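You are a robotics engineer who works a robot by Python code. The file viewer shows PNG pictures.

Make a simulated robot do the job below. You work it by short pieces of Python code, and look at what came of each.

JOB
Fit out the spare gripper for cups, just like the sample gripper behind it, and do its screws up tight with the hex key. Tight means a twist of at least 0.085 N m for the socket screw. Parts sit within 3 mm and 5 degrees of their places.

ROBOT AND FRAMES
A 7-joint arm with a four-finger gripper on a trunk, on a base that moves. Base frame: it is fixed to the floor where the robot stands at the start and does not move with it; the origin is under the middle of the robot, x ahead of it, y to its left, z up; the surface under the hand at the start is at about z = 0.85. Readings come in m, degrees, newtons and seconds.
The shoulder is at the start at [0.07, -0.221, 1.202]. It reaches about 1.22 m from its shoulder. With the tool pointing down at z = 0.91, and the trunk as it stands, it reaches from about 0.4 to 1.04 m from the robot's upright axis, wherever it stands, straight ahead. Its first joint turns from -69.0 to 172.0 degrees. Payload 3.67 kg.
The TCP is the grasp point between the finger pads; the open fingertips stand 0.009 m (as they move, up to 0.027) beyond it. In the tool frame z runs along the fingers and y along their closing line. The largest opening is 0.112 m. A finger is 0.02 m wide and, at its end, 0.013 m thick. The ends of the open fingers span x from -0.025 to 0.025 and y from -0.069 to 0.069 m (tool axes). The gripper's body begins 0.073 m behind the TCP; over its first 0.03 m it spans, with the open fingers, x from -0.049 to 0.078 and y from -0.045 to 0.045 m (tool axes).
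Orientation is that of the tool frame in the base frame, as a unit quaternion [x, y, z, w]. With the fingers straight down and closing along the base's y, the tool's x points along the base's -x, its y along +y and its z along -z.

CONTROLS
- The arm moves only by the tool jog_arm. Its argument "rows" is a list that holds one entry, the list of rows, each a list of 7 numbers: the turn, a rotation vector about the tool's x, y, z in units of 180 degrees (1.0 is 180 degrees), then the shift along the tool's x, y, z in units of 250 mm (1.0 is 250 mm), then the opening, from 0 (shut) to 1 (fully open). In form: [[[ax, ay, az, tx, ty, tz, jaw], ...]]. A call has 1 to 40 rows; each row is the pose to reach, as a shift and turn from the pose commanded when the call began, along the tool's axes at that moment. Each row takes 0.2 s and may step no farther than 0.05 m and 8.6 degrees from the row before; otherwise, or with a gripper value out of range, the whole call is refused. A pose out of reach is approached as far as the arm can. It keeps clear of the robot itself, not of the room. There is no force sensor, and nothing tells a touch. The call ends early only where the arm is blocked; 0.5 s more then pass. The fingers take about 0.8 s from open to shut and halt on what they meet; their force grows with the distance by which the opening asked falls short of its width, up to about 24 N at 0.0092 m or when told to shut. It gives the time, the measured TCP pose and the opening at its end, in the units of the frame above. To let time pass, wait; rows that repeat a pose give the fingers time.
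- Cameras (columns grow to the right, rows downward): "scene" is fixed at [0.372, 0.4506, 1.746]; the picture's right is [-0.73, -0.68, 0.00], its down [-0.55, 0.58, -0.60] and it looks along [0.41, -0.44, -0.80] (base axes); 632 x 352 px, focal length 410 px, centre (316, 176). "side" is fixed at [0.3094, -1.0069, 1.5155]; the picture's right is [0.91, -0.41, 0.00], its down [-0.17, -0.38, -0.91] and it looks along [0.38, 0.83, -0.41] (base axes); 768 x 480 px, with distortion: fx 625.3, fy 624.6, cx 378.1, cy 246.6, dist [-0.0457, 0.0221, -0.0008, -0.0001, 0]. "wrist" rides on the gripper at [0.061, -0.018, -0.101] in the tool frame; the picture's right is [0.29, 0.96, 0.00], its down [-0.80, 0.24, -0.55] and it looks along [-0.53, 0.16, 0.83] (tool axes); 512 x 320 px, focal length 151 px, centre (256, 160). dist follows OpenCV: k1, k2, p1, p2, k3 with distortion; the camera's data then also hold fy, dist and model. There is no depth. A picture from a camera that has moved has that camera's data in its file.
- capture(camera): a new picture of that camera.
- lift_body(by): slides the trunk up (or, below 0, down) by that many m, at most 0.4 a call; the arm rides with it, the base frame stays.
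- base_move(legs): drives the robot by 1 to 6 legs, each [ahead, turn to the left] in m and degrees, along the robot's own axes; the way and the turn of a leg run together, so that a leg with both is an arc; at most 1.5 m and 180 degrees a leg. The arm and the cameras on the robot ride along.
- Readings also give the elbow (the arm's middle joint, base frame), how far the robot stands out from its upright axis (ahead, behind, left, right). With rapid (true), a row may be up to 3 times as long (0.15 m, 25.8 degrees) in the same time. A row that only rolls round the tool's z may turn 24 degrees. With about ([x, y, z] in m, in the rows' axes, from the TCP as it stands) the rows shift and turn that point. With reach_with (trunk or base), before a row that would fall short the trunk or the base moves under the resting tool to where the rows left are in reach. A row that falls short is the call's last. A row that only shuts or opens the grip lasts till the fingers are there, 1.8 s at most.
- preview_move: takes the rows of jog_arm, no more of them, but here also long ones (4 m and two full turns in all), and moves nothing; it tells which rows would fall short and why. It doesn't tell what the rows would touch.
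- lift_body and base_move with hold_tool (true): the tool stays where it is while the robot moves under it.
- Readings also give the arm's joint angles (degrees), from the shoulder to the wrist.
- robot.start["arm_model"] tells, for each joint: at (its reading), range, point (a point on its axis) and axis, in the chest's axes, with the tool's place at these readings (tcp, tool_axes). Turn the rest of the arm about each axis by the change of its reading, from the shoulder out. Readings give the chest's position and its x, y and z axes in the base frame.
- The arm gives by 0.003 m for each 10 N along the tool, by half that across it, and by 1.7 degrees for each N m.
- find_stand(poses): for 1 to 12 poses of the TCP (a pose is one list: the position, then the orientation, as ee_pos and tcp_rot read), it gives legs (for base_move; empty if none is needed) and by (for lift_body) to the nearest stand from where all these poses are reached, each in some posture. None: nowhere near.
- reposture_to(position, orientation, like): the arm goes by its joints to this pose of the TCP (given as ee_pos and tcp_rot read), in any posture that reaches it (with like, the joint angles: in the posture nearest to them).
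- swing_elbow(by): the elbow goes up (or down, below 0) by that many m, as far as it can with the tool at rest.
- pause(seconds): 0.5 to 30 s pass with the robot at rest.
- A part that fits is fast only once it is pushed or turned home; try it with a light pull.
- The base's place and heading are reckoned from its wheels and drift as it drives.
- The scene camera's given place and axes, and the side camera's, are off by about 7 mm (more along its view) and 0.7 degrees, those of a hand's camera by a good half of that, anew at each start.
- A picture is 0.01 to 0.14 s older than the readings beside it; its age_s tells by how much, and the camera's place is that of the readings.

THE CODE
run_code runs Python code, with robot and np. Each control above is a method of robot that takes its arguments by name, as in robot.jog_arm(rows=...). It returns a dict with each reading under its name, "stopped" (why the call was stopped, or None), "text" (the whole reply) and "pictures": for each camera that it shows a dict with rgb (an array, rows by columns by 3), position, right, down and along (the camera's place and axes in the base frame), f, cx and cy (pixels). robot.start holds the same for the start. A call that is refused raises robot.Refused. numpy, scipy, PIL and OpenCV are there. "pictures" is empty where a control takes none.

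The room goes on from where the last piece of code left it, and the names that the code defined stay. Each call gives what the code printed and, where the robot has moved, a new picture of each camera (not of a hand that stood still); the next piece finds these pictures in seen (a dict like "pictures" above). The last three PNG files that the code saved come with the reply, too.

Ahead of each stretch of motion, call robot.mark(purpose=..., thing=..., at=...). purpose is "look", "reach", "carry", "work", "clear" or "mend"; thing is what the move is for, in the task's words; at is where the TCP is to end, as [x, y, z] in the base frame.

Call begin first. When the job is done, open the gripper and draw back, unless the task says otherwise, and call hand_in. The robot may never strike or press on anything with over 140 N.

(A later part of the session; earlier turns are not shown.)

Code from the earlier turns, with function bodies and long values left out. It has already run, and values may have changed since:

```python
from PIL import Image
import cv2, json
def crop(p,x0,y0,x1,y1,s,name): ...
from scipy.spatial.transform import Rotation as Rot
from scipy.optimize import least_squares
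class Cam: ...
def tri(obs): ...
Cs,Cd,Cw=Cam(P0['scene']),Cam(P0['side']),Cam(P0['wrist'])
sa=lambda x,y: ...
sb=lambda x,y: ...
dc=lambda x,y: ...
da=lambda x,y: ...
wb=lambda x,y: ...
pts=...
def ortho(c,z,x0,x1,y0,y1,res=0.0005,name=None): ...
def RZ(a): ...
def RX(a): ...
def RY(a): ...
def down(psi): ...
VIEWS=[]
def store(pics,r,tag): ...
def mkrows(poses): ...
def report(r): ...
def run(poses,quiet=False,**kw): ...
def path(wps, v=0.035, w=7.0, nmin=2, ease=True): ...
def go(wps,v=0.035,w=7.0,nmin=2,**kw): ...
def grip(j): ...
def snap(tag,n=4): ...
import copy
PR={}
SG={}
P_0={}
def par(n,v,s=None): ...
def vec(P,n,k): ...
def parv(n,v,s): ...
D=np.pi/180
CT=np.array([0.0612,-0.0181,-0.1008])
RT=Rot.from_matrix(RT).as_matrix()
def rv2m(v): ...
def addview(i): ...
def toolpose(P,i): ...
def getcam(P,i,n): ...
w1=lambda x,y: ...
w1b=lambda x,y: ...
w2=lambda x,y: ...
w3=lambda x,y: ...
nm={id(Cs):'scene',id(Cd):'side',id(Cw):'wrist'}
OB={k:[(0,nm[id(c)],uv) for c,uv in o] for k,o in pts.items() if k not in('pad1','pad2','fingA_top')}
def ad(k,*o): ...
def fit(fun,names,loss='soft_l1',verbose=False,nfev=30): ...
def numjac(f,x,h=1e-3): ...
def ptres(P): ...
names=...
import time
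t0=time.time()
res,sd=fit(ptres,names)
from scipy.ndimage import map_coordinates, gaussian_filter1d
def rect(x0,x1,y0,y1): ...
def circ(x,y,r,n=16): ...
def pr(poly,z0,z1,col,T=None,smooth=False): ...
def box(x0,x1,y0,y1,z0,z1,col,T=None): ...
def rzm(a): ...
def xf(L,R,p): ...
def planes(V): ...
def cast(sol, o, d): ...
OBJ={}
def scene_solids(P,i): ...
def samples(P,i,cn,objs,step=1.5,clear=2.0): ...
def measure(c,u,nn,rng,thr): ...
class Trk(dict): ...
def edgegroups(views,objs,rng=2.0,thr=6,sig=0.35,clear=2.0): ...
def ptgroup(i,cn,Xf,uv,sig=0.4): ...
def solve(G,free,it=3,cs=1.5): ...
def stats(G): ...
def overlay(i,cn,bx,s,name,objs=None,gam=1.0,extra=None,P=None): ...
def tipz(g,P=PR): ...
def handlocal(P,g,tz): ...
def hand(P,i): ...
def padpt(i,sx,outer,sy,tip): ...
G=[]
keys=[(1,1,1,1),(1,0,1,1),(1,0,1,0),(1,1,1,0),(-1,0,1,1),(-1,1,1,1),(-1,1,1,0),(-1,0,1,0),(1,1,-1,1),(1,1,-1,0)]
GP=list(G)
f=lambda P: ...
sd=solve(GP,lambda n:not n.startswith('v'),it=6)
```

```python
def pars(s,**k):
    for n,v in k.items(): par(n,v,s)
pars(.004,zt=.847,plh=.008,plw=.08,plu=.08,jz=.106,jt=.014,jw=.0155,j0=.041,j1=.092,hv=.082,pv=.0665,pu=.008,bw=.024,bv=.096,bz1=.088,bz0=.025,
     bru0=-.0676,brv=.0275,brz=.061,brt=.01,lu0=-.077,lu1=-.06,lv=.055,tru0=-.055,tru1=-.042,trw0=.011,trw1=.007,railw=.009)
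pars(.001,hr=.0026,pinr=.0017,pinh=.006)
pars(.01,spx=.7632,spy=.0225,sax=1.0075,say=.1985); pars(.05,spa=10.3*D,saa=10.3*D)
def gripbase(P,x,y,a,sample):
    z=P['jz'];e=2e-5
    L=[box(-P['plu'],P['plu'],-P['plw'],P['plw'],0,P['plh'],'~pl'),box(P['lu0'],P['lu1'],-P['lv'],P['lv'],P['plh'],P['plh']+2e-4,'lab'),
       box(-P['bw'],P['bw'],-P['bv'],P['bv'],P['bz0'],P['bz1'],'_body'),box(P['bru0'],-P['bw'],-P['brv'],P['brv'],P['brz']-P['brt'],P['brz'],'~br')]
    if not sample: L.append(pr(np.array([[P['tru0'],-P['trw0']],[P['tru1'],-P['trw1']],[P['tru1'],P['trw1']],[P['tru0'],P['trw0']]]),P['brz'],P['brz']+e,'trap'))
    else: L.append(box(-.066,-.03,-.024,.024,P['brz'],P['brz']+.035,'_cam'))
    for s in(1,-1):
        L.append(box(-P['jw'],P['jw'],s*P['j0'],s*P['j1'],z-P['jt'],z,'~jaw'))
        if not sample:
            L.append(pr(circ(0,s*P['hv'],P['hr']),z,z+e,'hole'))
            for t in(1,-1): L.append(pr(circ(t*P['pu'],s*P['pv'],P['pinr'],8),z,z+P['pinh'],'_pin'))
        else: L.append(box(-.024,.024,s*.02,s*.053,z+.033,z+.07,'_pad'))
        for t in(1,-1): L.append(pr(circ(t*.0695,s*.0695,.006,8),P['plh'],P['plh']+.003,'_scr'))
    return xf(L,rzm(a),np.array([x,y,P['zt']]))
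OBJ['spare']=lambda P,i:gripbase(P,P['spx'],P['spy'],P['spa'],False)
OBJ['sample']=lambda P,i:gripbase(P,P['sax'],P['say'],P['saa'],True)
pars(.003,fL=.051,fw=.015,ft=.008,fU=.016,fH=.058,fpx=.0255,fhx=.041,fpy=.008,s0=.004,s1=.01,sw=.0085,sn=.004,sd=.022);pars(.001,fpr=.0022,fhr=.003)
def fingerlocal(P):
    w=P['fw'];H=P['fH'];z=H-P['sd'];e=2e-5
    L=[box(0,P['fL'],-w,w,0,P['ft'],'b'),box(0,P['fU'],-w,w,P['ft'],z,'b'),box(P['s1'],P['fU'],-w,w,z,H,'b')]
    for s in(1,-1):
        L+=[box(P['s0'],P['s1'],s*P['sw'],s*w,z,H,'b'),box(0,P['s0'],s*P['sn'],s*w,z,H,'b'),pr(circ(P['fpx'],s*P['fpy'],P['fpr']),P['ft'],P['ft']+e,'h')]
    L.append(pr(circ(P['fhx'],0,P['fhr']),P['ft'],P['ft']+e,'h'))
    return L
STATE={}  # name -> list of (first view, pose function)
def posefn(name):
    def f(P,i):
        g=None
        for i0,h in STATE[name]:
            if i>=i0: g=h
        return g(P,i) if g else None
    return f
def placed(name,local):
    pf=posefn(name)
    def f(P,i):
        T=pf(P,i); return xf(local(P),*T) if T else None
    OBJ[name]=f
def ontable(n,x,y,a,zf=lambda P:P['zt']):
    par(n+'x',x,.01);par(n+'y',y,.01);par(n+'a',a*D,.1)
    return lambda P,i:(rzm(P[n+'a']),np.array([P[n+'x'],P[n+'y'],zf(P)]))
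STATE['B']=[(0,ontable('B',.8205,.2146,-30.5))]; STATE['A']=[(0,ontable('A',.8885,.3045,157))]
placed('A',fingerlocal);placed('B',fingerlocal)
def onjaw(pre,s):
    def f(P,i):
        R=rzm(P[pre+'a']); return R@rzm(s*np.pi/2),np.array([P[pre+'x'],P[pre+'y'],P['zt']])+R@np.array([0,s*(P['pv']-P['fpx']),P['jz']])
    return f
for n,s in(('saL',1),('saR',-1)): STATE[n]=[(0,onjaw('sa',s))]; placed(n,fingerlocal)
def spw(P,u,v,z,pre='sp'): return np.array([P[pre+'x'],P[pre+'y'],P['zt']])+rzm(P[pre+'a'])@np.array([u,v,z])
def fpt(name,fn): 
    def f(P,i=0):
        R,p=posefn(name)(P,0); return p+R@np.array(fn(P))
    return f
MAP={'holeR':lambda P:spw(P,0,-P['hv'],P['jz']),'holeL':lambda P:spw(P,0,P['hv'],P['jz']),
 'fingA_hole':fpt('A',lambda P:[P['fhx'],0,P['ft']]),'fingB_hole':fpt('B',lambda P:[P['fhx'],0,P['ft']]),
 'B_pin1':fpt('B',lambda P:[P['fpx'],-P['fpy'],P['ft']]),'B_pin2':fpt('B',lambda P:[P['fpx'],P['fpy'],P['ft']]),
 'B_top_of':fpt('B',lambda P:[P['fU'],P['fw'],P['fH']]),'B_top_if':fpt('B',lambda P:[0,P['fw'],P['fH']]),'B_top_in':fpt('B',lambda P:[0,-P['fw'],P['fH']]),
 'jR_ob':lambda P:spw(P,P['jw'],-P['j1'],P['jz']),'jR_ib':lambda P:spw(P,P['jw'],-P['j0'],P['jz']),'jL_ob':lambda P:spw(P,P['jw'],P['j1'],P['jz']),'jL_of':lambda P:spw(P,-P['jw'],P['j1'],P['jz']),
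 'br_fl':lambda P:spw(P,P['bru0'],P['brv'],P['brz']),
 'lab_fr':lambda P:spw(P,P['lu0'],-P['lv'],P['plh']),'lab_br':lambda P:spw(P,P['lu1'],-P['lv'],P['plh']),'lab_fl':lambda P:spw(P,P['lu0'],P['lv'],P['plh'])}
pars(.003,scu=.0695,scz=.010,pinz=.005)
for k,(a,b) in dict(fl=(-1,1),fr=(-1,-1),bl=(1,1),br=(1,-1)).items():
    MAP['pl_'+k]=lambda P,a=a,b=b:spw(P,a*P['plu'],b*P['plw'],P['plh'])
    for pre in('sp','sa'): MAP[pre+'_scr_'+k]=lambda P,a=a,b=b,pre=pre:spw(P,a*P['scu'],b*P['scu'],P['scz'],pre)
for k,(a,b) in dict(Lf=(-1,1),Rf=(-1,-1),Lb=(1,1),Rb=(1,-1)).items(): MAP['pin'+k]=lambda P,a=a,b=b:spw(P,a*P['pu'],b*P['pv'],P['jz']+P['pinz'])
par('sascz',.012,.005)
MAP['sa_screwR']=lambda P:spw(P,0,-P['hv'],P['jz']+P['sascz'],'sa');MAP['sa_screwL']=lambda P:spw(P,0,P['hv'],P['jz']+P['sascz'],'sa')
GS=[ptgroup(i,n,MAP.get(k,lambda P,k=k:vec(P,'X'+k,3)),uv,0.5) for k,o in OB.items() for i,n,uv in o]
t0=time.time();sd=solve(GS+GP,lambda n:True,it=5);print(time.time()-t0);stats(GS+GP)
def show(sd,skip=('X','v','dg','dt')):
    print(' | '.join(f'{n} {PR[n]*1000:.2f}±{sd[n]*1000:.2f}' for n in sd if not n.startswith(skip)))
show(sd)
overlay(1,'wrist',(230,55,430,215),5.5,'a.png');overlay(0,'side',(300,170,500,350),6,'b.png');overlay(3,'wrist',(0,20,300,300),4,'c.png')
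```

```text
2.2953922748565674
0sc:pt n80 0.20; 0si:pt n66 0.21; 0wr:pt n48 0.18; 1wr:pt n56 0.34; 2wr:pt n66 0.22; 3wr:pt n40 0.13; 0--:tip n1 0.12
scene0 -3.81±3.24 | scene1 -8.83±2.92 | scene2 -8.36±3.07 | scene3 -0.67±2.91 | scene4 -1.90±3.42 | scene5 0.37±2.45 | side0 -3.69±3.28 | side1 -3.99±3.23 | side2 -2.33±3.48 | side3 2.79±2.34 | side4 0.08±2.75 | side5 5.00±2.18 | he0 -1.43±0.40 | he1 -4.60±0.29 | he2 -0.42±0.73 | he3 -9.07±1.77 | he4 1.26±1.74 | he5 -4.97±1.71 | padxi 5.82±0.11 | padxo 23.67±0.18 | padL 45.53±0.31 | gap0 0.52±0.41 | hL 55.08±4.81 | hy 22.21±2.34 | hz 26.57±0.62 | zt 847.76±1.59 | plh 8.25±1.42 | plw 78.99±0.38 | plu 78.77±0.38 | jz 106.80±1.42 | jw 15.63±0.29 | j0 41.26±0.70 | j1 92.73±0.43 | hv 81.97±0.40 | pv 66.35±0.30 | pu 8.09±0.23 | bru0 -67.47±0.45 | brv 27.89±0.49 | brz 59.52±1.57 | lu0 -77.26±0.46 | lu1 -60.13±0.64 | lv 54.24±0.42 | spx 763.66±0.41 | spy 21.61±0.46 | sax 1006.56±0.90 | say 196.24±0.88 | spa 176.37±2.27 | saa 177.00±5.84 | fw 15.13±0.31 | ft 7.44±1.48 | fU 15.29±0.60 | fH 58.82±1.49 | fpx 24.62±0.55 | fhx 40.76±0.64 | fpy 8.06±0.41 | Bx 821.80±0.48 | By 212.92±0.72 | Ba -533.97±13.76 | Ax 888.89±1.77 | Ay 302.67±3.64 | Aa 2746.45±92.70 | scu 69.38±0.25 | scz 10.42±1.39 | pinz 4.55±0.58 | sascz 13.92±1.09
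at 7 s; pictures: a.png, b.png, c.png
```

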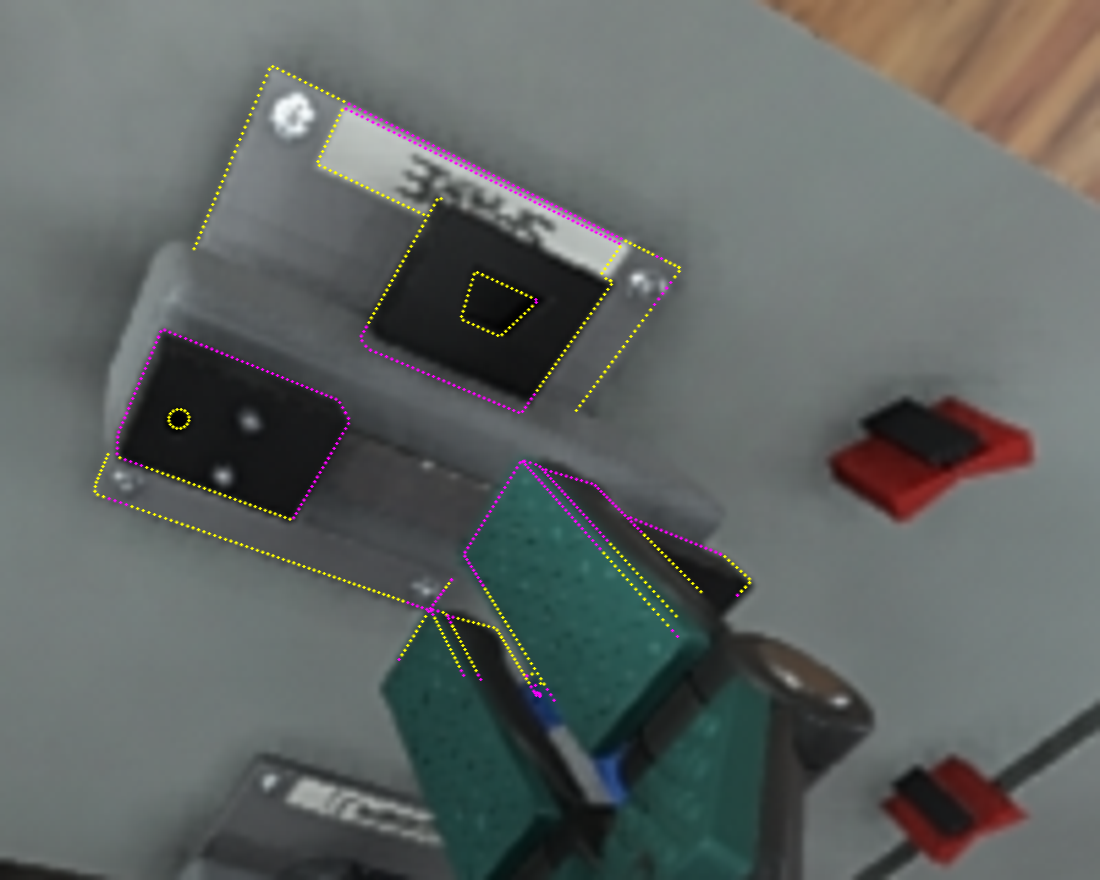

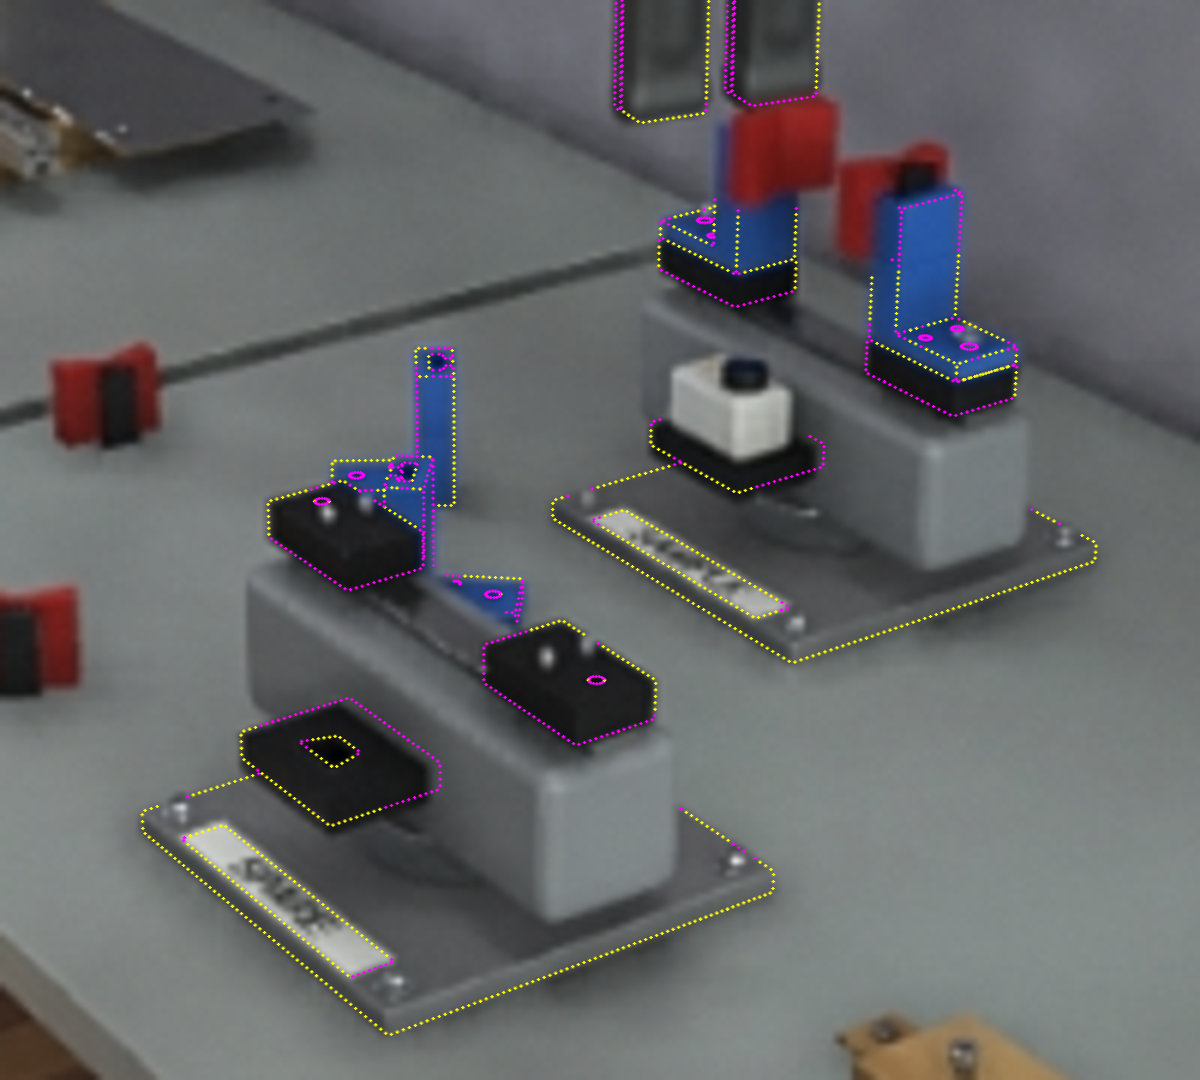

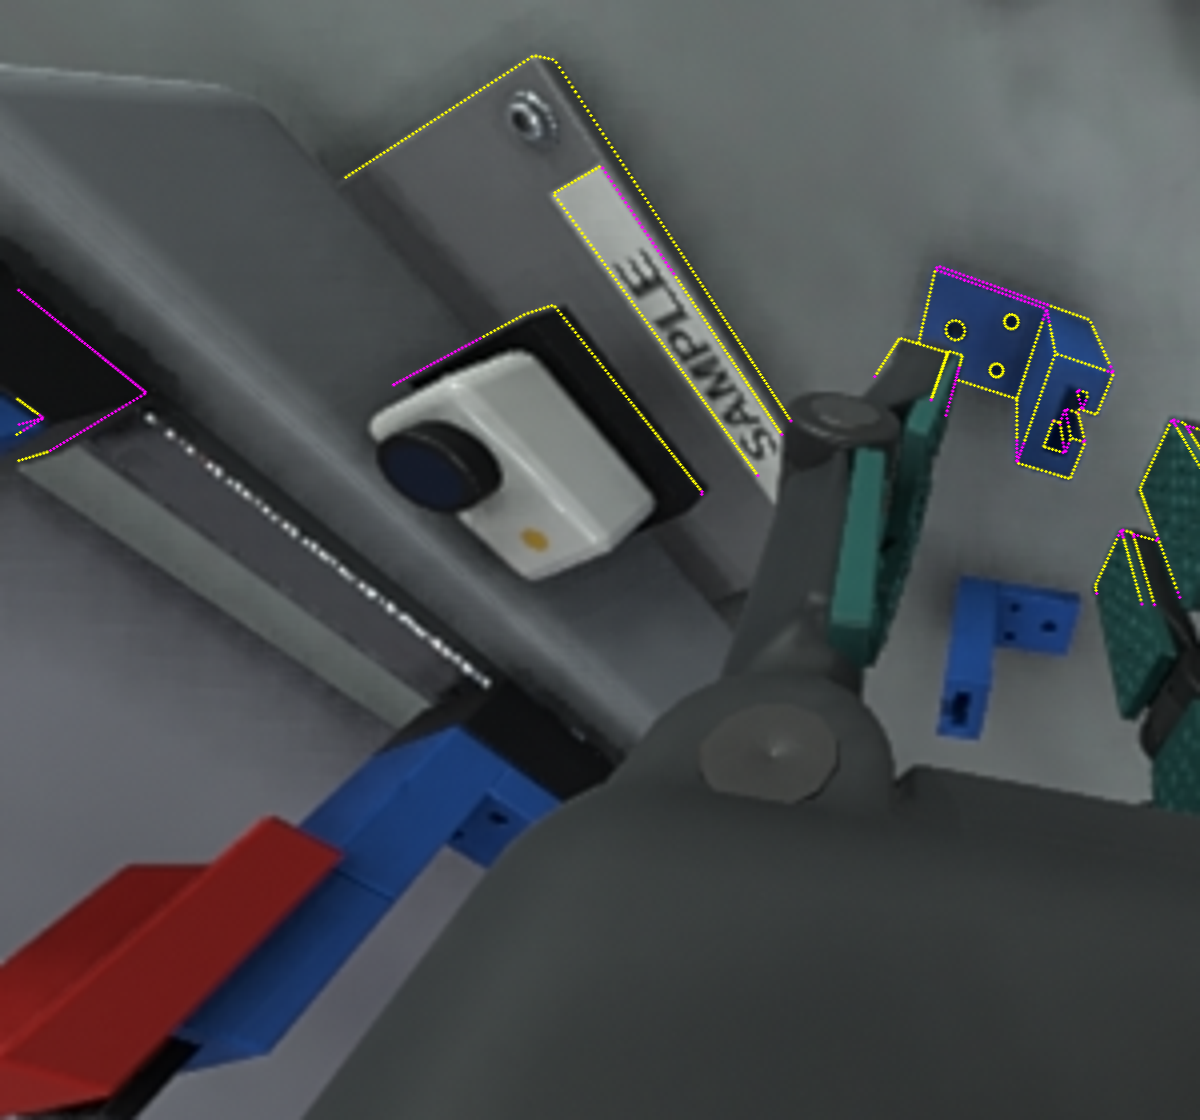

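```python
def T3(*o):
    X,r=tri([(getcam(PR,i,n),uv) for i,n,uv in o]); return X,np.abs(r).max().round(1)
def loc(X): return rzm(PR['spa']).T@(X-spw(PR,0,0,0))
w3b=lambda x,y:(170+x/5,y/5)
Q={'hold_fr':[(0,'side',da(882,480)),(1,'wrist',w1b(138,445)),(0,'scene',sb(674,165))],
'hold_br':[(0,'side',da(1026,408)),(0,'wrist',wb(122,341))],
'hold_fl':[(0,'side',da(434,152)),(0,'scene',sb(502,373)),(0,'wrist',wb(354,298))],
'hold_bl':[(0,'side',da(570,99)),(0,'scene',sb(415,338)),(0,'wrist',wb(347,360))],
'tray_bl':[(0,'side',da(302,252)),(1,'wrist',w1b(832,436)),(0,'scene',sb(637,402))],
'tray_fl':[(0,'side',da(80,345)),(1,'wrist',w1b(890,47)),(0,'scene',sb(772,460))],
'tray_br':[(0,'side',da(583,462)),(1,'wrist',w1b(294,202)),(0,'scene',sb(748,258))],
'tray_fr':[(0,'side',da(352,574)),(0,'wrist',wb(172,80)),(0,'scene',sb(877,314))],
'rail_r_in':[(0,'side',da(535,431)),(1,'wrist',w1b(394,243))],
'rail_l_in':[(0,'side',da(344,289)),(1,'wrist',w1b(746,396))],
'floor_r':[(1,'wrist',w1b(420,248)),(0,'wrist',wb(205,198))],
'cam_bl':[(1,'wrist',w1b(358,720)),(0,'side',da(826,221)),(0,'scene',sb(555,175))],
'cam_fl':[(1,'wrist',w1b(362,604)),(0,'side',da(750,258)),(0,'scene',sb(600,195))],
'cam_fr':[(1,'wrist',w1b(142,542)),(0,'side',da(872,342))],
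'p1_a':[(1,'wrist',w1(1032,436)),(2,'wrist',w2(994,447)),(0,'scene',sa(766,894))],
'p1_b':[(1,'wrist',w1(1031,463)),(2,'wrist',w2(988,475)),(0,'scene',sa(742,906))],
'p1_c':[(1,'wrist',w1(903,521)),(2,'wrist',w2(882,489)),(0,'scene',sa(698,793)),(3,'wrist',w3b(1102,478))],
'p1_d':[(2,'wrist',w2(884,458)),(0,'scene',sa(726,781)),(3,'wrist',w3b(1140,409))],
'p1_cb':[(1,'wrist',w1(830,468)),(2,'wrist',w2(841,452)),(3,'wrist',w3b(997,446))],
'p1_notch':[(1,'wrist',w1(958,476)),(2,'wrist',w2(937,466)),(3,'wrist',w3b(1222,456))],
}
for k,o in Q.items():
    X,e=T3(*o);print(k,X,loc(X),e)
for k in('screw1','screw2','lens','keylong','keyshort','keybend','sa_lens'): print(k,vec(PR,'X'+k,3),loc(vec(PR,'X'+k,3)))
crop(VIEWS[3]['pics']['wrist'],360,60,445,110,12,'a.png')
crop(VIEWS[2]['pics']['wrist'],330,110,390,150,14,'b.png')
crop(VIEWS[1]['pics']['wrist'],370,115,430,220,10,'c.png')
```

```text
hold_fr [ 0.8519 -0.322   0.8553] [ 0.0266 -0.3538  0.0076] 0.5
hold_br [ 0.8993 -0.3147  0.8566] [ 0.0745 -0.3549  0.0089] 1.0
hold_fl [ 0.8209 -0.1574  0.8583] [ 0.025  -0.1863  0.0106] 0.7
hold_bl [ 0.869  -0.1476  0.8563] [ 0.074  -0.1851  0.0085] 0.2
tray_bl [ 0.765  -0.1859  0.8598] [-0.0351 -0.2045  0.0121] 0.3
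tray_fl [ 0.6969 -0.1989  0.8603] [-0.1044 -0.2054  0.0125] 1.0
tray_br [ 0.7843 -0.2932  0.8614] [-0.035  -0.3135  0.0136] 0.3
tray_fr [ 0.7155 -0.3061  0.8607] [-0.1049 -0.3142  0.0129] 0.5
rail_r_in [ 0.7811 -0.2759  0.8596] [-0.035  -0.296   0.0119] 0.1
rail_l_in [ 0.7676 -0.2047  0.8596] [-0.0359 -0.2235  0.0119] 0.1
floor_r [ 0.781  -0.2752  0.8523] [-0.035  -0.2953  0.0045] 0.5
cam_bl [ 0.8767 -0.2564  0.8815] [ 0.0625 -0.2936  0.0338] 0.2
cam_fl [ 0.8506 -0.2607  0.8801] [ 0.0361 -0.2931  0.0323] 0.4
cam_fr [ 0.8602 -0.3024  0.8805] [ 0.0382 -0.3359  0.0328] 0.7
p1_a [0.6432 0.2261 0.8766] [-0.0828  0.2225  0.0289] 1.9
p1_b [0.648  0.2375 0.8768] [-0.076   0.2329  0.0291] 2.1
p1_c [0.6917 0.2145 0.8842] [-0.037   0.2025  0.0365] 0.5
p1_d [0.6871 0.2016 0.8829] [-0.0437  0.1907  0.0352] 0.5
p1_cb [0.6901 0.2141 0.8451] [-0.0386  0.2024 -0.0027] 0.4
p1_notch [0.6696 0.2141 0.8854] [-0.0588  0.206   0.0376] 0.4
screw1 [ 0.8492 -0.1755  0.8652] [ 0.0497 -0.2091  0.0175]
screw2 [ 0.8572 -0.22    0.8655] [ 0.0497 -0.2542  0.0177]
lens [ 0.8695 -0.2879  0.8897] [ 0.0499 -0.3232  0.0419]
keylong [ 0.7171 -0.2018  0.8639] [-0.085  -0.2117  0.0162]
keyshort [ 0.7661 -0.2868  0.8633] [-0.0517 -0.304   0.0155]
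keybend [ 0.7341 -0.291   0.8634] [-0.084  -0.3025  0.0157]
sa_lens [0.9585 0.1785 0.9402] [0.2193 0.1202 0.0925]
at 7 s; pictures: a.png, b.png, c.png
```

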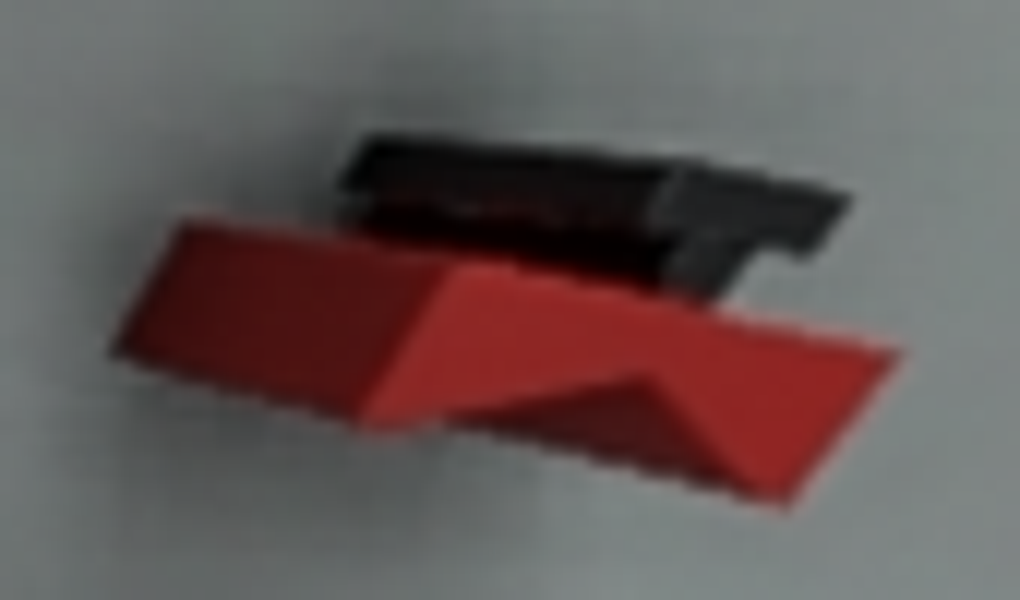

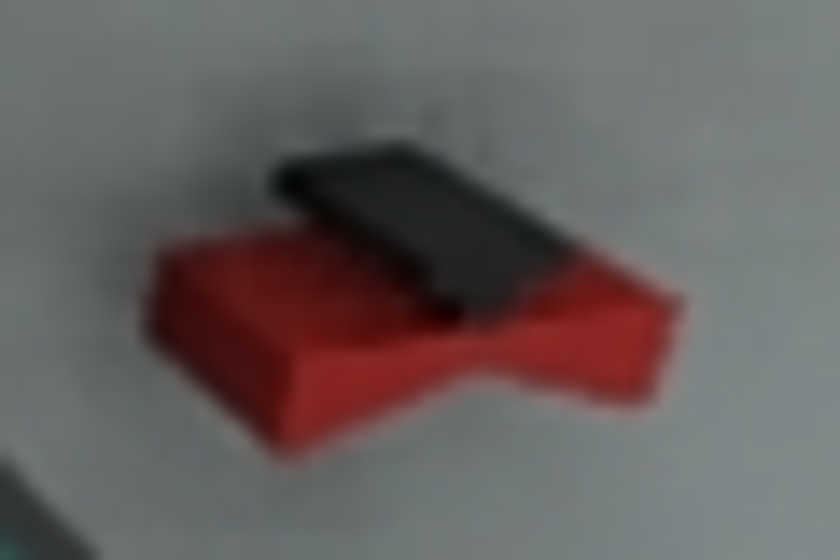

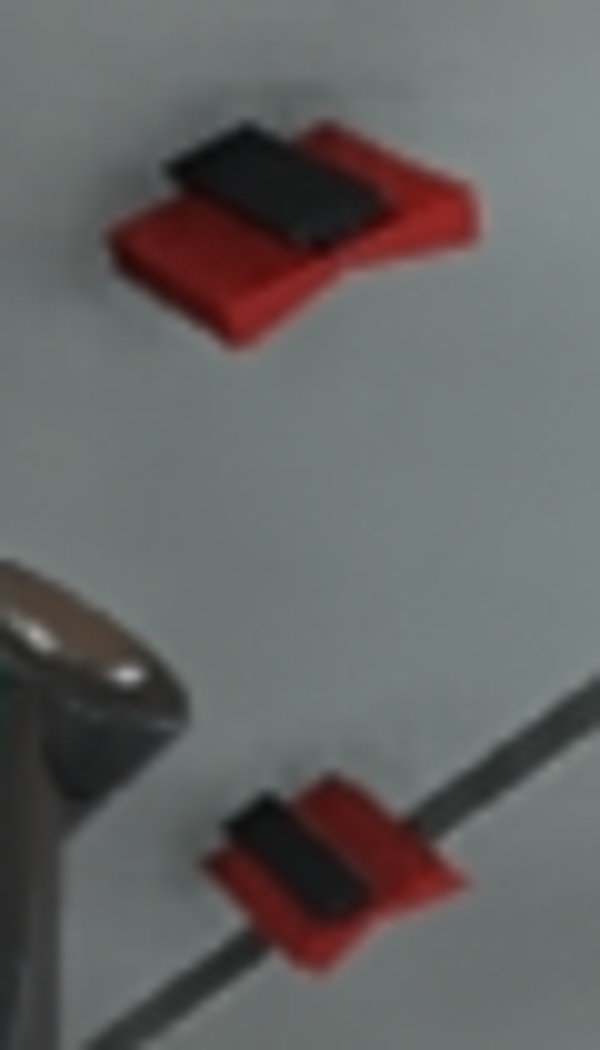

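```python
_cast_src=None
def samples(P,i,cn,objs,step=1.5,clear=2.0):
    c=getcam(P,i,cn); sol=scene_solids(P,i); H,W=c.rgb.shape[:2]; out={}
    for on in objs:
        L=OBJ[on](P,i)
        if not L: continue
        VV=np.concatenate([s[0] for s in L]); off=0;A=[];B=[];Tt=[]
        dep=(VV-c.pos)@c.R[:,2]; U=c.proj(VV)
        for V,col,sm in L:
            k=len(V)//2
            if col[0] not in'_=':
                thin=np.linalg.norm(V[k]-V[0])<3e-4
                E=[(k+j,k+(j+1)%k) for j in range(k)]
                if not thin: E+=[(j,(j+1)%k) for j in range(k)]+[(j,j+k) for j in range(k)]
                for a,b in E:
                    a+=off;b+=off
                    if min(dep[a],dep[b])<0.01: continue
                    n=int(min(150,max(1,round(np.linalg.norm(U[a]-U[b])/step))))
                    A+=[a]*n;B+=[b]*n;Tt+=list((np.arange(n)+.5)/n)
            off+=len(V)
        if not A: continue
        A,B,Tt=np.array(A),np.array(B),np.array(Tt); X=VV[A]+(VV[B]-VV[A])*Tt[:,None]; u=c.proj(X)
        tg=c.proj(X+(VV[B]-VV[A])*1e-3)-u; tg/=np.linalg.norm(tg,axis=1,keepdims=True)+1e-15; nn=np.c_[-tg[:,1],tg[:,0]]
        ok=(u[:,0]>4)&(u[:,0]<W-4)&(u[:,1]>4)&(u[:,1]<H-4)
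        if cn=='wrist': ok&=u[:,1]<np.interp(u[:,0],[0,60,125,170,215,228,340,375,512],[320,315,228,188,186,208,226,220,330])
        A,B,Tt,X,u,nn=[z[ok] for z in(A,B,Tt,X,u,nn)]
        if not len(A): continue
        offs=np.array([-clear,-clear/2,-.08,.08,clear/2,clear])
        T,I=cast(sol,c.pos,c.ray((u[:,None]+offs[None,:,None]*nn[:,None]).reshape(-1,2))); T=T.reshape(-1,6);I=I.reshape(-1,6)
        dist=np.linalg.norm(X-c.pos,axis=1)
        vis=(I[:,2]!=I[:,3])&(np.abs(np.minimum(T[:,2],T[:,3])-dist)<0.0006+dist/c.f*0.8)
        good=vis&(I[:,0]==I[:,2])&(I[:,1]==I[:,2])&(I[:,4]==I[:,3])&(I[:,5]==I[:,3])&(I.min(1)>=0)
        out[on]=dict(A=A[vis],B=B[vis],t=Tt[vis],u=u[vis],n=nn[vis],good=good[vis])
    return c,out
TYZ=(np.array([[0,0,1.],[1,0,0],[0,1,0]]),np.zeros(3))
def handlocal(P,g,tz):
    L=[]
    for sy in(1,-1):
        for sx in(1,-1):
            a,b=sorted([sx*P['padxi'],sx*P['padxo']]); y=g/2
            L.append(box(a,b,sy*y,sy*(y+P['padT']),tz-P['padL'],tz,'~pad%d%d'%(sx,sy)))
            a,b=sorted([sx*.0052,sx*.0245])
            L.append(box(a,b,sy*(y+.0045),sy*(y+.013),tz-.046,tz+.0003,'_fing'))
            L.append(pr(circ(sy*(y+.0105),tz-.0505,.0075,8),a-.003,b+.003,'_k',TYZ))
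            L.append(pr(np.array([[sy*(y-.000),tz-.052],[sy*(y+.017),tz-.053],[sy*.036,-.08],[sy*.018,-.078]]),a-.001,b+.001,'_p',TYZ))
    L+=[box(-.036,.036,-.046,.046,-.145,-.082,'_b'),pr(circ(0,0,.04,8),-.27,-.145,'_b')]
    return L
PR['padxi']=.0052;PR['padxo']=.0243
pars(.004,bru1=-.028)
def gripbase(P,x,y,a,sample):
    z=P['jz'];e=2e-5
    L=[box(-P['plu'],P['plu'],-P['plw'],P['plw'],0,P['plh'],'~pl'),box(P['lu0'],P['lu1'],-P['lv'],P['lv'],P['plh'],P['plh']+2e-4,'lab'),
       box(-.021,.021,-.0945,.0945,.03,.086,'=body'),box(P['bru0'],P['bru1'],-P['brv'],P['brv'],P['brz']-P['brt'],P['brz'],'~br')]
    for s in(1,-1): L+=[box(s*.019,s*.0245,-.097,.097,.025,.04,'_e'),box(-.0245,.0245,s*.09,s*.097,.025,.085,'_e'),box(s*.019,s*.0245,-.097,.097,.081,.087,'_e')]
    if not sample: L.append(pr(np.array([[P['tru0'],-P['trw0']],[P['tru1'],-P['trw1']],[P['tru1'],P['trw1']],[P['tru0'],P['trw0']]]),P['brz'],P['brz']+e,'trap'))
    for s in(1,-1):
        L.append(box(-P['jw'],P['jw'],s*P['j0'],s*P['j1'],z-P['jt'],z,'~jaw'))
        if not sample:
            L.append(pr(circ(0,s*P['hv'],P['hr']),z,z+e,'hole'))
            for t in(1,-1): L.append(pr(circ(t*P['pu'],s*P['pv'],P['pinr'],8),z,z+P['pinh'],'_pin'))
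        for t in(1,-1): L.append(pr(circ(t*.0695,s*.0695,.006,8),P['plh'],P['plh']+.003,'_scr'))
    return xf(L,rzm(a),np.array([x,y,P['zt']]))
pars(.003,pW=.024,pT=.013,pN=.005,pH=.036,rn=.0035,r0=.0045,r1=.0095,rw=.008,pF=.022)
def padlocal(P):
    L=[]
    for s in(1,-1): L.append(pr(np.array([[0,0],[0,s*P['pW']],[-P['pT'],s*P['pW']],[-P['pN'],0]]),0,P['pH'],'r'))
    return L+[box(0,P['r0'],-P['rn'],P['rn'],0,P['pH'],'~k'),box(P['r0'],P['r1'],-P['rw'],P['rw'],0,P['pH'],'~k')]
STATE['P1']=[(0,ontable('P1',.6655,.2125,-117))];STATE['P2']=[(0,ontable('P2',.775,.4155,-90))]
par('pz',.036,.005);par('pdx',0,.001)
def inslot(fname):
    def f(P,i):
        R,p=posefn(fname)(P,i); return R,p+R@np.array([P['pdx'],0,P['pz']])
    return f
STATE['saPL']=[(0,inslot('saL'))];STATE['saPR']=[(0,inslot('saR'))]
for n in('P1','P2','saPL','saPR'): placed(n,padlocal)
pars(.003,hu0=.025,hu1=.0745,hv0=-.354,hv1=-.186,hh=.009,tu0=-.1045,tu1=-.035,tv0=-.314,tv1=-.205,trw=.018,trh=.0125,tfh=.004,cw=.014,cl=.0225,ch=.025,lr=.009,lh=.008,lo=-.009,cu=.05,cv=-.3145,cbu=-.048)
def holder(P,i):
    return xf([box(P['hu0'],P['hu1'],P['hv0'],P['hv1'],0,P['hh'],'w'),box(.037,.063,-.372,-.168,0,.003,'_t')],rzm(P['spa']),spw(P,0,0,0))
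par('tra',0,.03)
def tray(P,i):
    L=[box(P['tu0'],P['tu1'],P['tv0'],P['tv1'],0,P['tfh'],'w'),box(P['tu0'],P['tu1'],P['tv0'],P['tv0']+P['trw'],P['tfh'],P['trh'],'w'),box(P['tu0'],P['tu1'],P['tv1']-P['trw'],P['tv1'],P['tfh'],P['trh'],'w')]
    c=np.array([-.07,-.26,0]);R=rzm(P['tra'])
    return xf(xf(L,R,c-R@c),rzm(P['spa']),spw(P,0,0,0))
OBJ['holder']=holder;OBJ['tray']=tray
def camlocal(P):
    w,l,h=P['cw'],P['cl'],P['ch'];b=.0012
    return [pr(np.array([[-w+b,-l],[w-b,-l],[w,-l+b],[w,l-b],[w-b,l],[-w+b,l],[-w,l-b],[-w,-l+b]]),0,h,'~c'),pr(circ(0,P['lo'],P['lr']),h,h+P['lh'],'~l')]
STATE['cam']=[(0,lambda P,i:(rzm(P['spa']),spw(P,P['cu'],P['cv'],P['hh'])))];STATE['sacam']=[(0,lambda P,i:(rzm(P['saa']),spw(P,P['cbu'],0,P['brz'],'sa')))]
placed('cam',camlocal);placed('sacam',camlocal)
pars(.003,kL=.092,kS=.033);par('kr',.0022,.0005)
def cyl(a,b,r,col,n=12):
    a=np.array(a,float);b=np.array(b,float);z=(b-a)/np.linalg.norm(b-a);x=np.cross(z,[.31,.52,.79]);x/=np.linalg.norm(x)
    return pr(circ(0,0,r,n),0,np.linalg.norm(b-a),col,(np.c_[x,np.cross(z,x),z],a),True)
def keylocal(P):  # origin at the crossing of the legs' axes; long leg +y, short leg +x
    r=P['kr'];b=.007
    return [cyl([0,b,0],[0,P['kL'],0],r,'~k'),cyl([b,0,0],[P['kS'],0,0],r,'~k'),cyl([0,b,0],[.002,.002,0],r,'_k'),cyl([b,0,0],[.002,.002,0],r,'_k')]
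STATE['key']=[(0,ontable('K',.7335,-.2925,10.3,lambda P:P['zt']+P['trh']+.002))];placed('key',keylocal)
pars(.002,su=.0497,sv1=-.2091,sv2=-.2542,sz=.0185);pars(.001,shr=.0043,shh=.005)
for k in(1,2):
    STATE[f'S{k}']=[(0,lambda P,i,k=k:(np.eye(3),spw(P,P['su'],P[f'sv{k}'],P['sz'])))]
    placed(f'S{k}',lambda P:[pr(circ(0,0,P['shr']),-P['shh'],0,'~s'),pr(circ(0,0,.0025,8),-.02,-P['shh'],'_s')])
ALLV=[(0,'scene'),(0,'side'),(1,'side'),(2,'side'),(3,'side'),(1,'scene'),(2,'scene')]+[(i,'wrist') for i in range(4)]
t0=time.time()
st=[o for o in OBJ if o!='hand']
def groups(rng):
    return edgegroups([(0,'scene'),(0,'side')]+[(i,'wrist') for i in range(4)],st,rng)+edgegroups(ALLV,['hand'],rng,sig=0.7)
for rng in(3,2,1.5):
    G=groups(rng); sd=solve(G+GS+GP,lambda n:True,it=2); print(time.time()-t0)
stats(G);show(sd)
overlay(1,'wrist',(80,0,430,215),3.6,'a.png');overlay(0,'scene',(140,100,420,340),4.5,'b.png');overlay(3,'wrist',(60,20,450,230),3.3,'c.png')
```

```text
9.976749181747437
18.564428329467773
27.78463077545166
0sc:spare n207 0.25; 0sc:sample n198 0.17; 0sc:A n68 0.16; 0sc:B n57 0.10; 0sc:saL n63 0.23; 0sc:saR n39 0.12; 0sc:P1 n60 0.13; 0sc:P2 n67 0.13; 0sc:saPL n32 0.20; 0sc:saPR n52 0.17; 0sc:holder n32 0.21; 0sc:tray n86 0.12; 0sc:cam n38 0.16; 0sc:sacam n43 0.15; 0sc:key n11 0.17; 0sc:S1 n18 0.18; 0sc:S2 n19 0.31; 0si:spare n293 0.19; 0si:sample n207 0.19; 0si:A n33 0.07; 0si:B n12 0.25; 0si:saL n36 0.05; 0si:saR n79 0.09; 0si:P1 n54 0.16; 0si:P2 n38 0.11; 0si:saPL n30 0.20; 0si:saPR n22 0.24; 0si:holder n164 0.06; 0si:tray n166 0.25; 0si:cam n75 0.21; 0si:sacam n46 0.23; 0si:key n86 0.15; 0si:S1 n17 0.26; 0si:S2 n17 0.31; 0wr:spare n167 0.25; 0wr:sample n5 0.23; 0wr:A n8 0.11; 0wr:saR n3 0.33; 0wr:P1 n45 0.16; 0wr:P2 n35 0.23; 0wr:holder n32 0.14; 0wr:tray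 n59 0.16; 0wr:cam n37 0.22; 0wr:key n55 0.22; 0wr:S1 n19 0.18; 0wr:S2 n20 0.73; 1wr:spare n277 0.15; 1wr:sample n69 0.26; 1wr:P1 n99 0.15; 1wr:P2 n44 0.16; 1wr:holder n7 0.24; 1wr:tray n200 0.14; 1wr:cam n84 0.28; 1wr:key n107 0.10; 1wr:S2 n18 0.32; 2wr:spare n342 0.21; 2wr:sample n116 0.16; 2wr:A n61 0.13; 2wr:B n97 0.15; 2wr:P1 n94 0.17; 3wr:spare n16 0.57; 3wr:sample n328 0.15; 3wr:A n165 0.12; 3wr:B n179 0.14; 3wr:saR n8 0.33; 3wr:P1 n171 0.16; 3wr:sacam n151 0.17; 0sc:hand n22 0.22; 0si:hand n45 0.18; 1si:hand n26 0.14; 2si:hand n28 0.32; 3si:hand n4 0.18; 1sc:hand n6 0.16; 0wr:hand n92 0.20; 1wr:hand n86 0.18; 2wr:hand n113 0.22; 3wr:hand n68 0.19
scene0 0.09±0.92 | scene1 -9.42±0.88 | scene2 -3.69±1.04 | scene3 -0.04±0.66 | scene4 2.54±0.73 | scene5 -0.93±1.06 | side0 -3.17±1.16 | side1 -4.61±1.21 | side2 -5.37±0.86 | side3 6.60±0.37 | side4 -0.91±0.38 | side5 5.32±0.99 | he0 -0.57±0.20 | he1 -4.31±0.15 | he2 -1.94±0.54 | he3 -6.62±0.85 | he4 0.83±0.89 | he5 -3.07±0.97 | padxi 5.51±0.08 | padxo 24.08±0.10 | padL 46.64±0.19 | padT 3.18±0.41 | gap0 1.10±0.26 | hL 54.74±4.44 | hy 21.68±2.23 | hz 27.25±0.60 | zt 849.80±0.64 | plh 10.22±0.12 | plw 78.80±0.09 | plu 78.95±0.10 | jz 107.78±0.15 | jt 16.34±0.11 | jw 15.65±0.05 | j0 41.23±0.07 | j1 92.33±0.13 | hv 81.80±0.14 | pv 65.86±0.14 | pu 8.09±0.23 | bru0 -67.62±0.11 | brv 27.59±0.06 | brz 59.77±0.15 | brt 13.44±0.19 | lu0 -78.52±0.13 | lu1 -59.68±0.09 | lv 54.91±0.10 | tru0 -56.38±0.11 | tru1 -42.63±0.11 | trw0 12.42±0.22 | trw1 8.31±0.18 | hr 2.94±0.08 | pinr 1.70±1.00 | pinh 6.00±1.00 | spx 763.39±0.23 | spy 20.80±0.25 | sax 1006.28±0.39 | say 195.83±0.43 | spa 171.79±1.06 | saa 172.11±1.22 | fL 51.62±0.12 | fw 14.80±0.05 | ft 7.67±0.13 | fU 15.89±0.08 | fH 59.74±0.16 | fpx 24.92±0.11 | fhx 40.73±0.13 | fpy 7.98±0.10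 | s0 4.15±0.18 | s1 9.75±0.15 | sw 8.87±0.16 | sn 4.05±0.13 | sd 25.52±0.79 | fpr 2.20±0.07 | fhr 2.97±0.08 | Bx 821.72±0.30 | By 212.76±0.37 | Ba -537.17±3.21 | Ax 889.21±0.37 | Ay 303.05±0.48 | Aa 2751.32±4.25 | scu 69.35±0.18 | scz 10.89±0.40 | pinz 3.77±0.41 | sascz 13.61±0.78 | bru1 -28.17±0.21 | pW 21.77±0.06 | pT 13.75±0.07 | pN 6.00±0.12 | pH 35.41±0.12 | rn 3.07±0.18 | r0 4.80±0.15 | r1 9.47±0.07 | rw 7.96±0.08 | P1x 667.43±0.31 | P1y 209.28±0.36 | P1a -1952.71±2.28 | P2x 776.90±0.45 | P2y 415.57±0.55 | P2a -1493.74±6.38 | pz 34.62±0.20 | pdx -0.28±0.16 | hu0 25.76±0.18 | hu1 73.55±0.22 | hv0 -354.91±0.41 | hv1 -184.58±0.34 | hh 9.83±0.13 | tu0 -104.28±0.20 | tu1 -35.10±0.15 | tv0 -313.88±0.34 | tv1 -204.86±0.22 | trw 18.71±0.13 | trh 13.44±0.12 | tfh 4.49±0.19 | cw 12.31±0.07 | cl 22.74±0.05 | ch 24.98±0.14 | lr 8.90±0.06 | lh 8.27±0.17 | lo -8.82±0.07 | cu 50.64±0.18 | cv -314.52±0.35 | cbu -49.39±0.13 | tra 1.46±1.36 | kL 91.51±0.26 | kS 32.68±0.22 | kr 2.57±0.04 | Kx 732.78±0.44 | Ky -293.02±0.40 | Ka 179.17±2.48 | su 50.70±0.21 | sv1 -208.61±0.31 | sv2 -253.73±0.32 | sz 18.87±0.28 | shr 3.69±0.12 | shh 3.48±0.52
at 7 s; pictures: a.png, b.png, c.png
```

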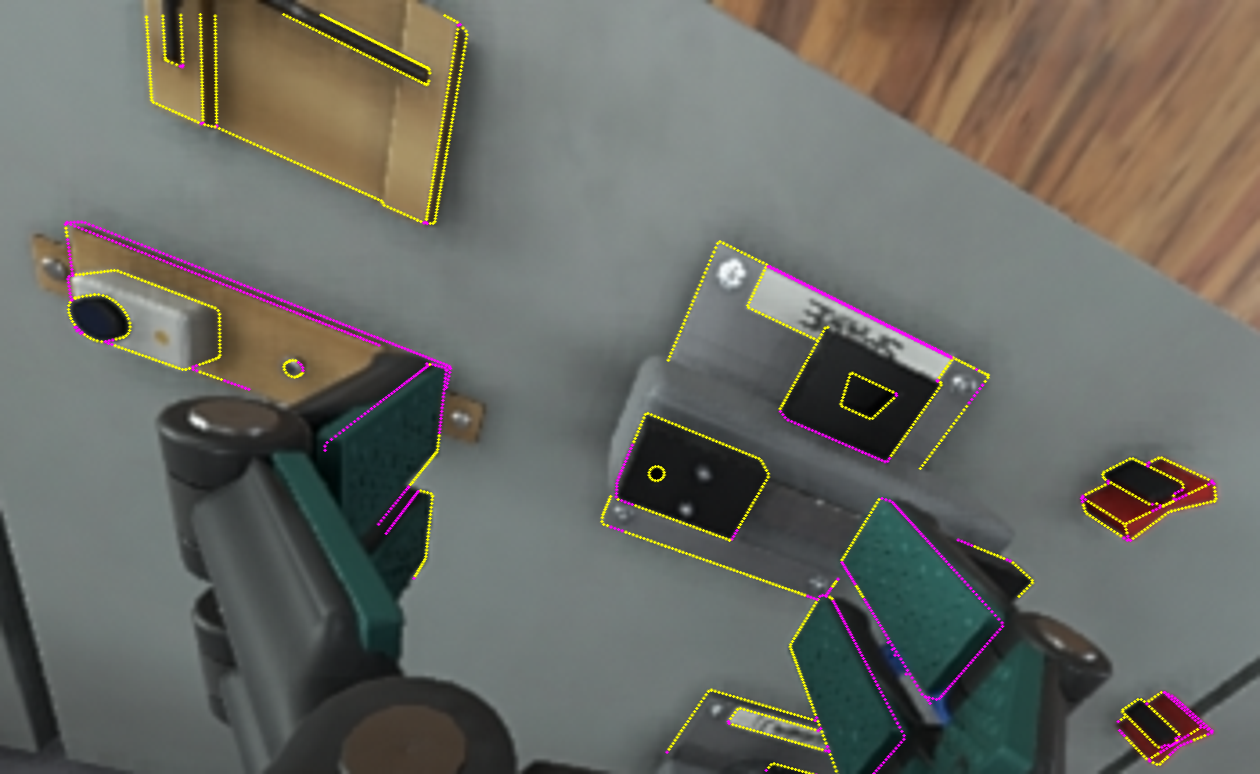

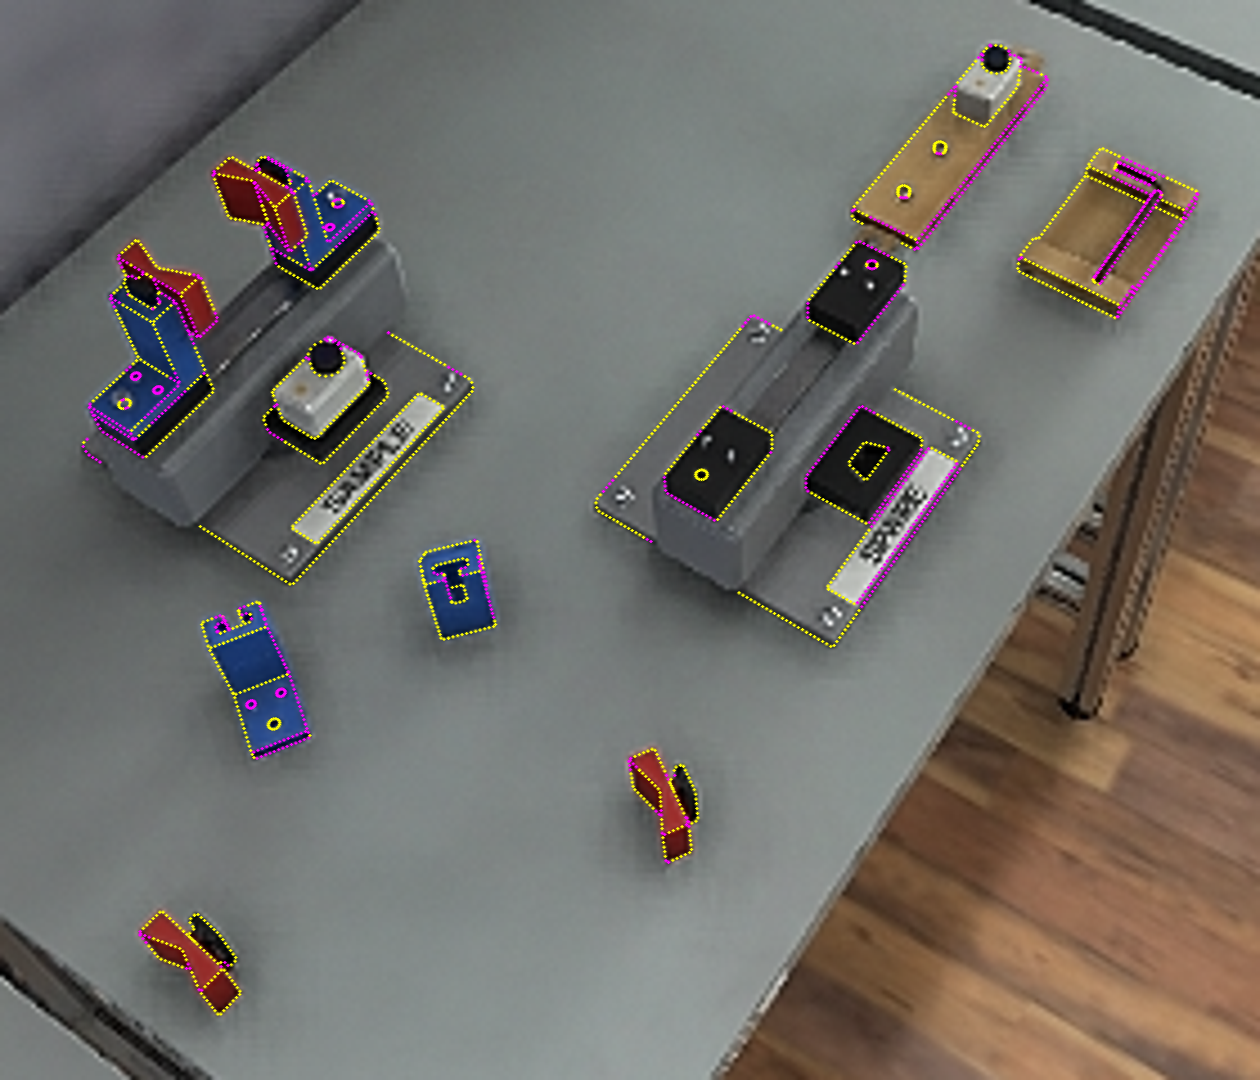

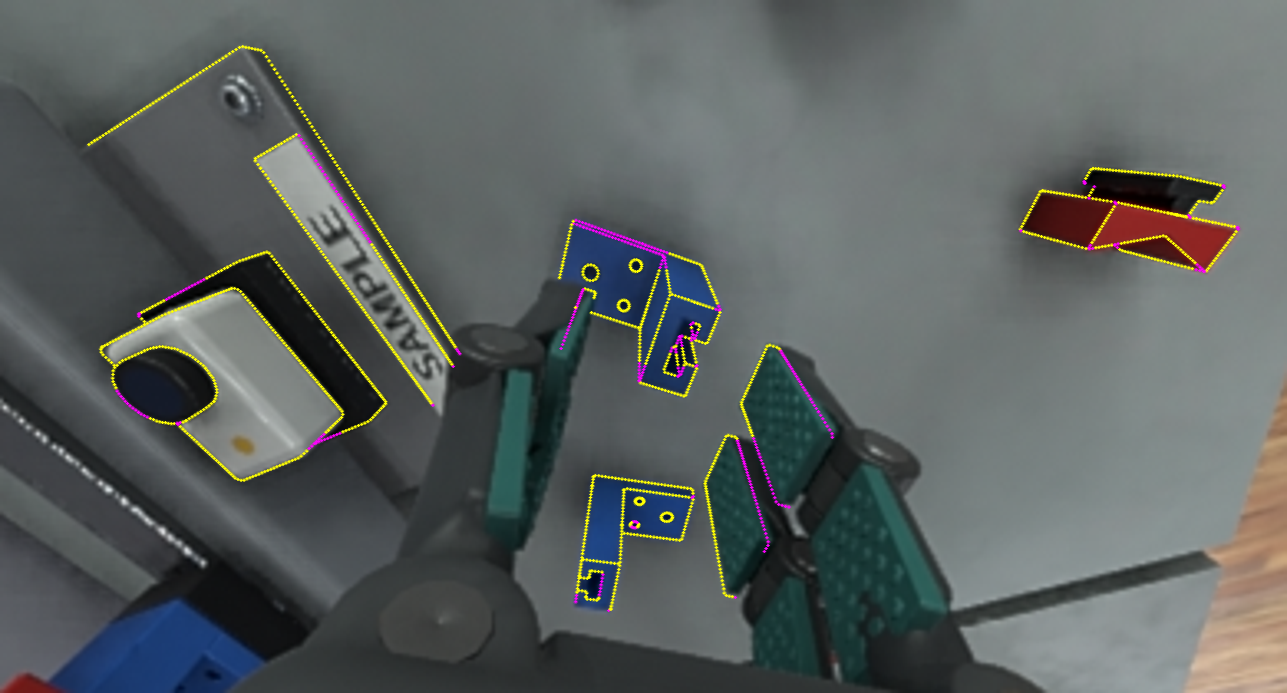

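```python
def view(tag,n=4):
    i=snap(tag,n); addview(i); par(f'dg{i}',0,.0005);par(f'dt{i}',0,.0003); return i
def J(gap): return gap/0.112
R,p=posefn('B')(PR,3); c=p+R@[.008,0,0]; psi=PR['Ba']/D+90; print(c,psi,tipz(.016))
robot.mark(purpose='reach',thing='blue finger',at=[c[0],c[1],0.909])
go([([c[0],c[1],0.94],down(psi),0.38),([c[0],c[1],0.909],down(psi),0.3)],v=0.015)
grip(0.0)
i=view('B gripped')
overlay(i,'wrist',(170,50,370,220),6,'a.png',['B','A','hand'])
```

```text
[0.8286 0.2087 0.8498] 59.22220827897347 0.02678145969794746
t 8.3 pos [0.8284 0.2092 0.9078] err mm [-0.2  0.5 -1.2] rot err [-0.11  0.2  -0.24] gap 0.0342 q [116.2, -16.0, 30.4, 66.7, -25.8, -53.2, -15.0] stopped None
t 8.8 pos [0.8286 0.209  0.9075] err mm [ 0.   0.3 -1.5] rot err [-0.11  0.2  -0.24] gap 0.0163 q [116.2, -16.0, 30.4, 66.7, -25.8, -53.2, -15.0] stopped None
view 4 B gripped
4 cam-derived tcp [0.8302 0.209  0.9082] reading [0.8286 0.209  0.9075] cmd [0.8286 0.2087 0.909 ] [ 0.01  0.05 -0.07]
at 9 s; pictures: scene, wrist, side, a.png
```

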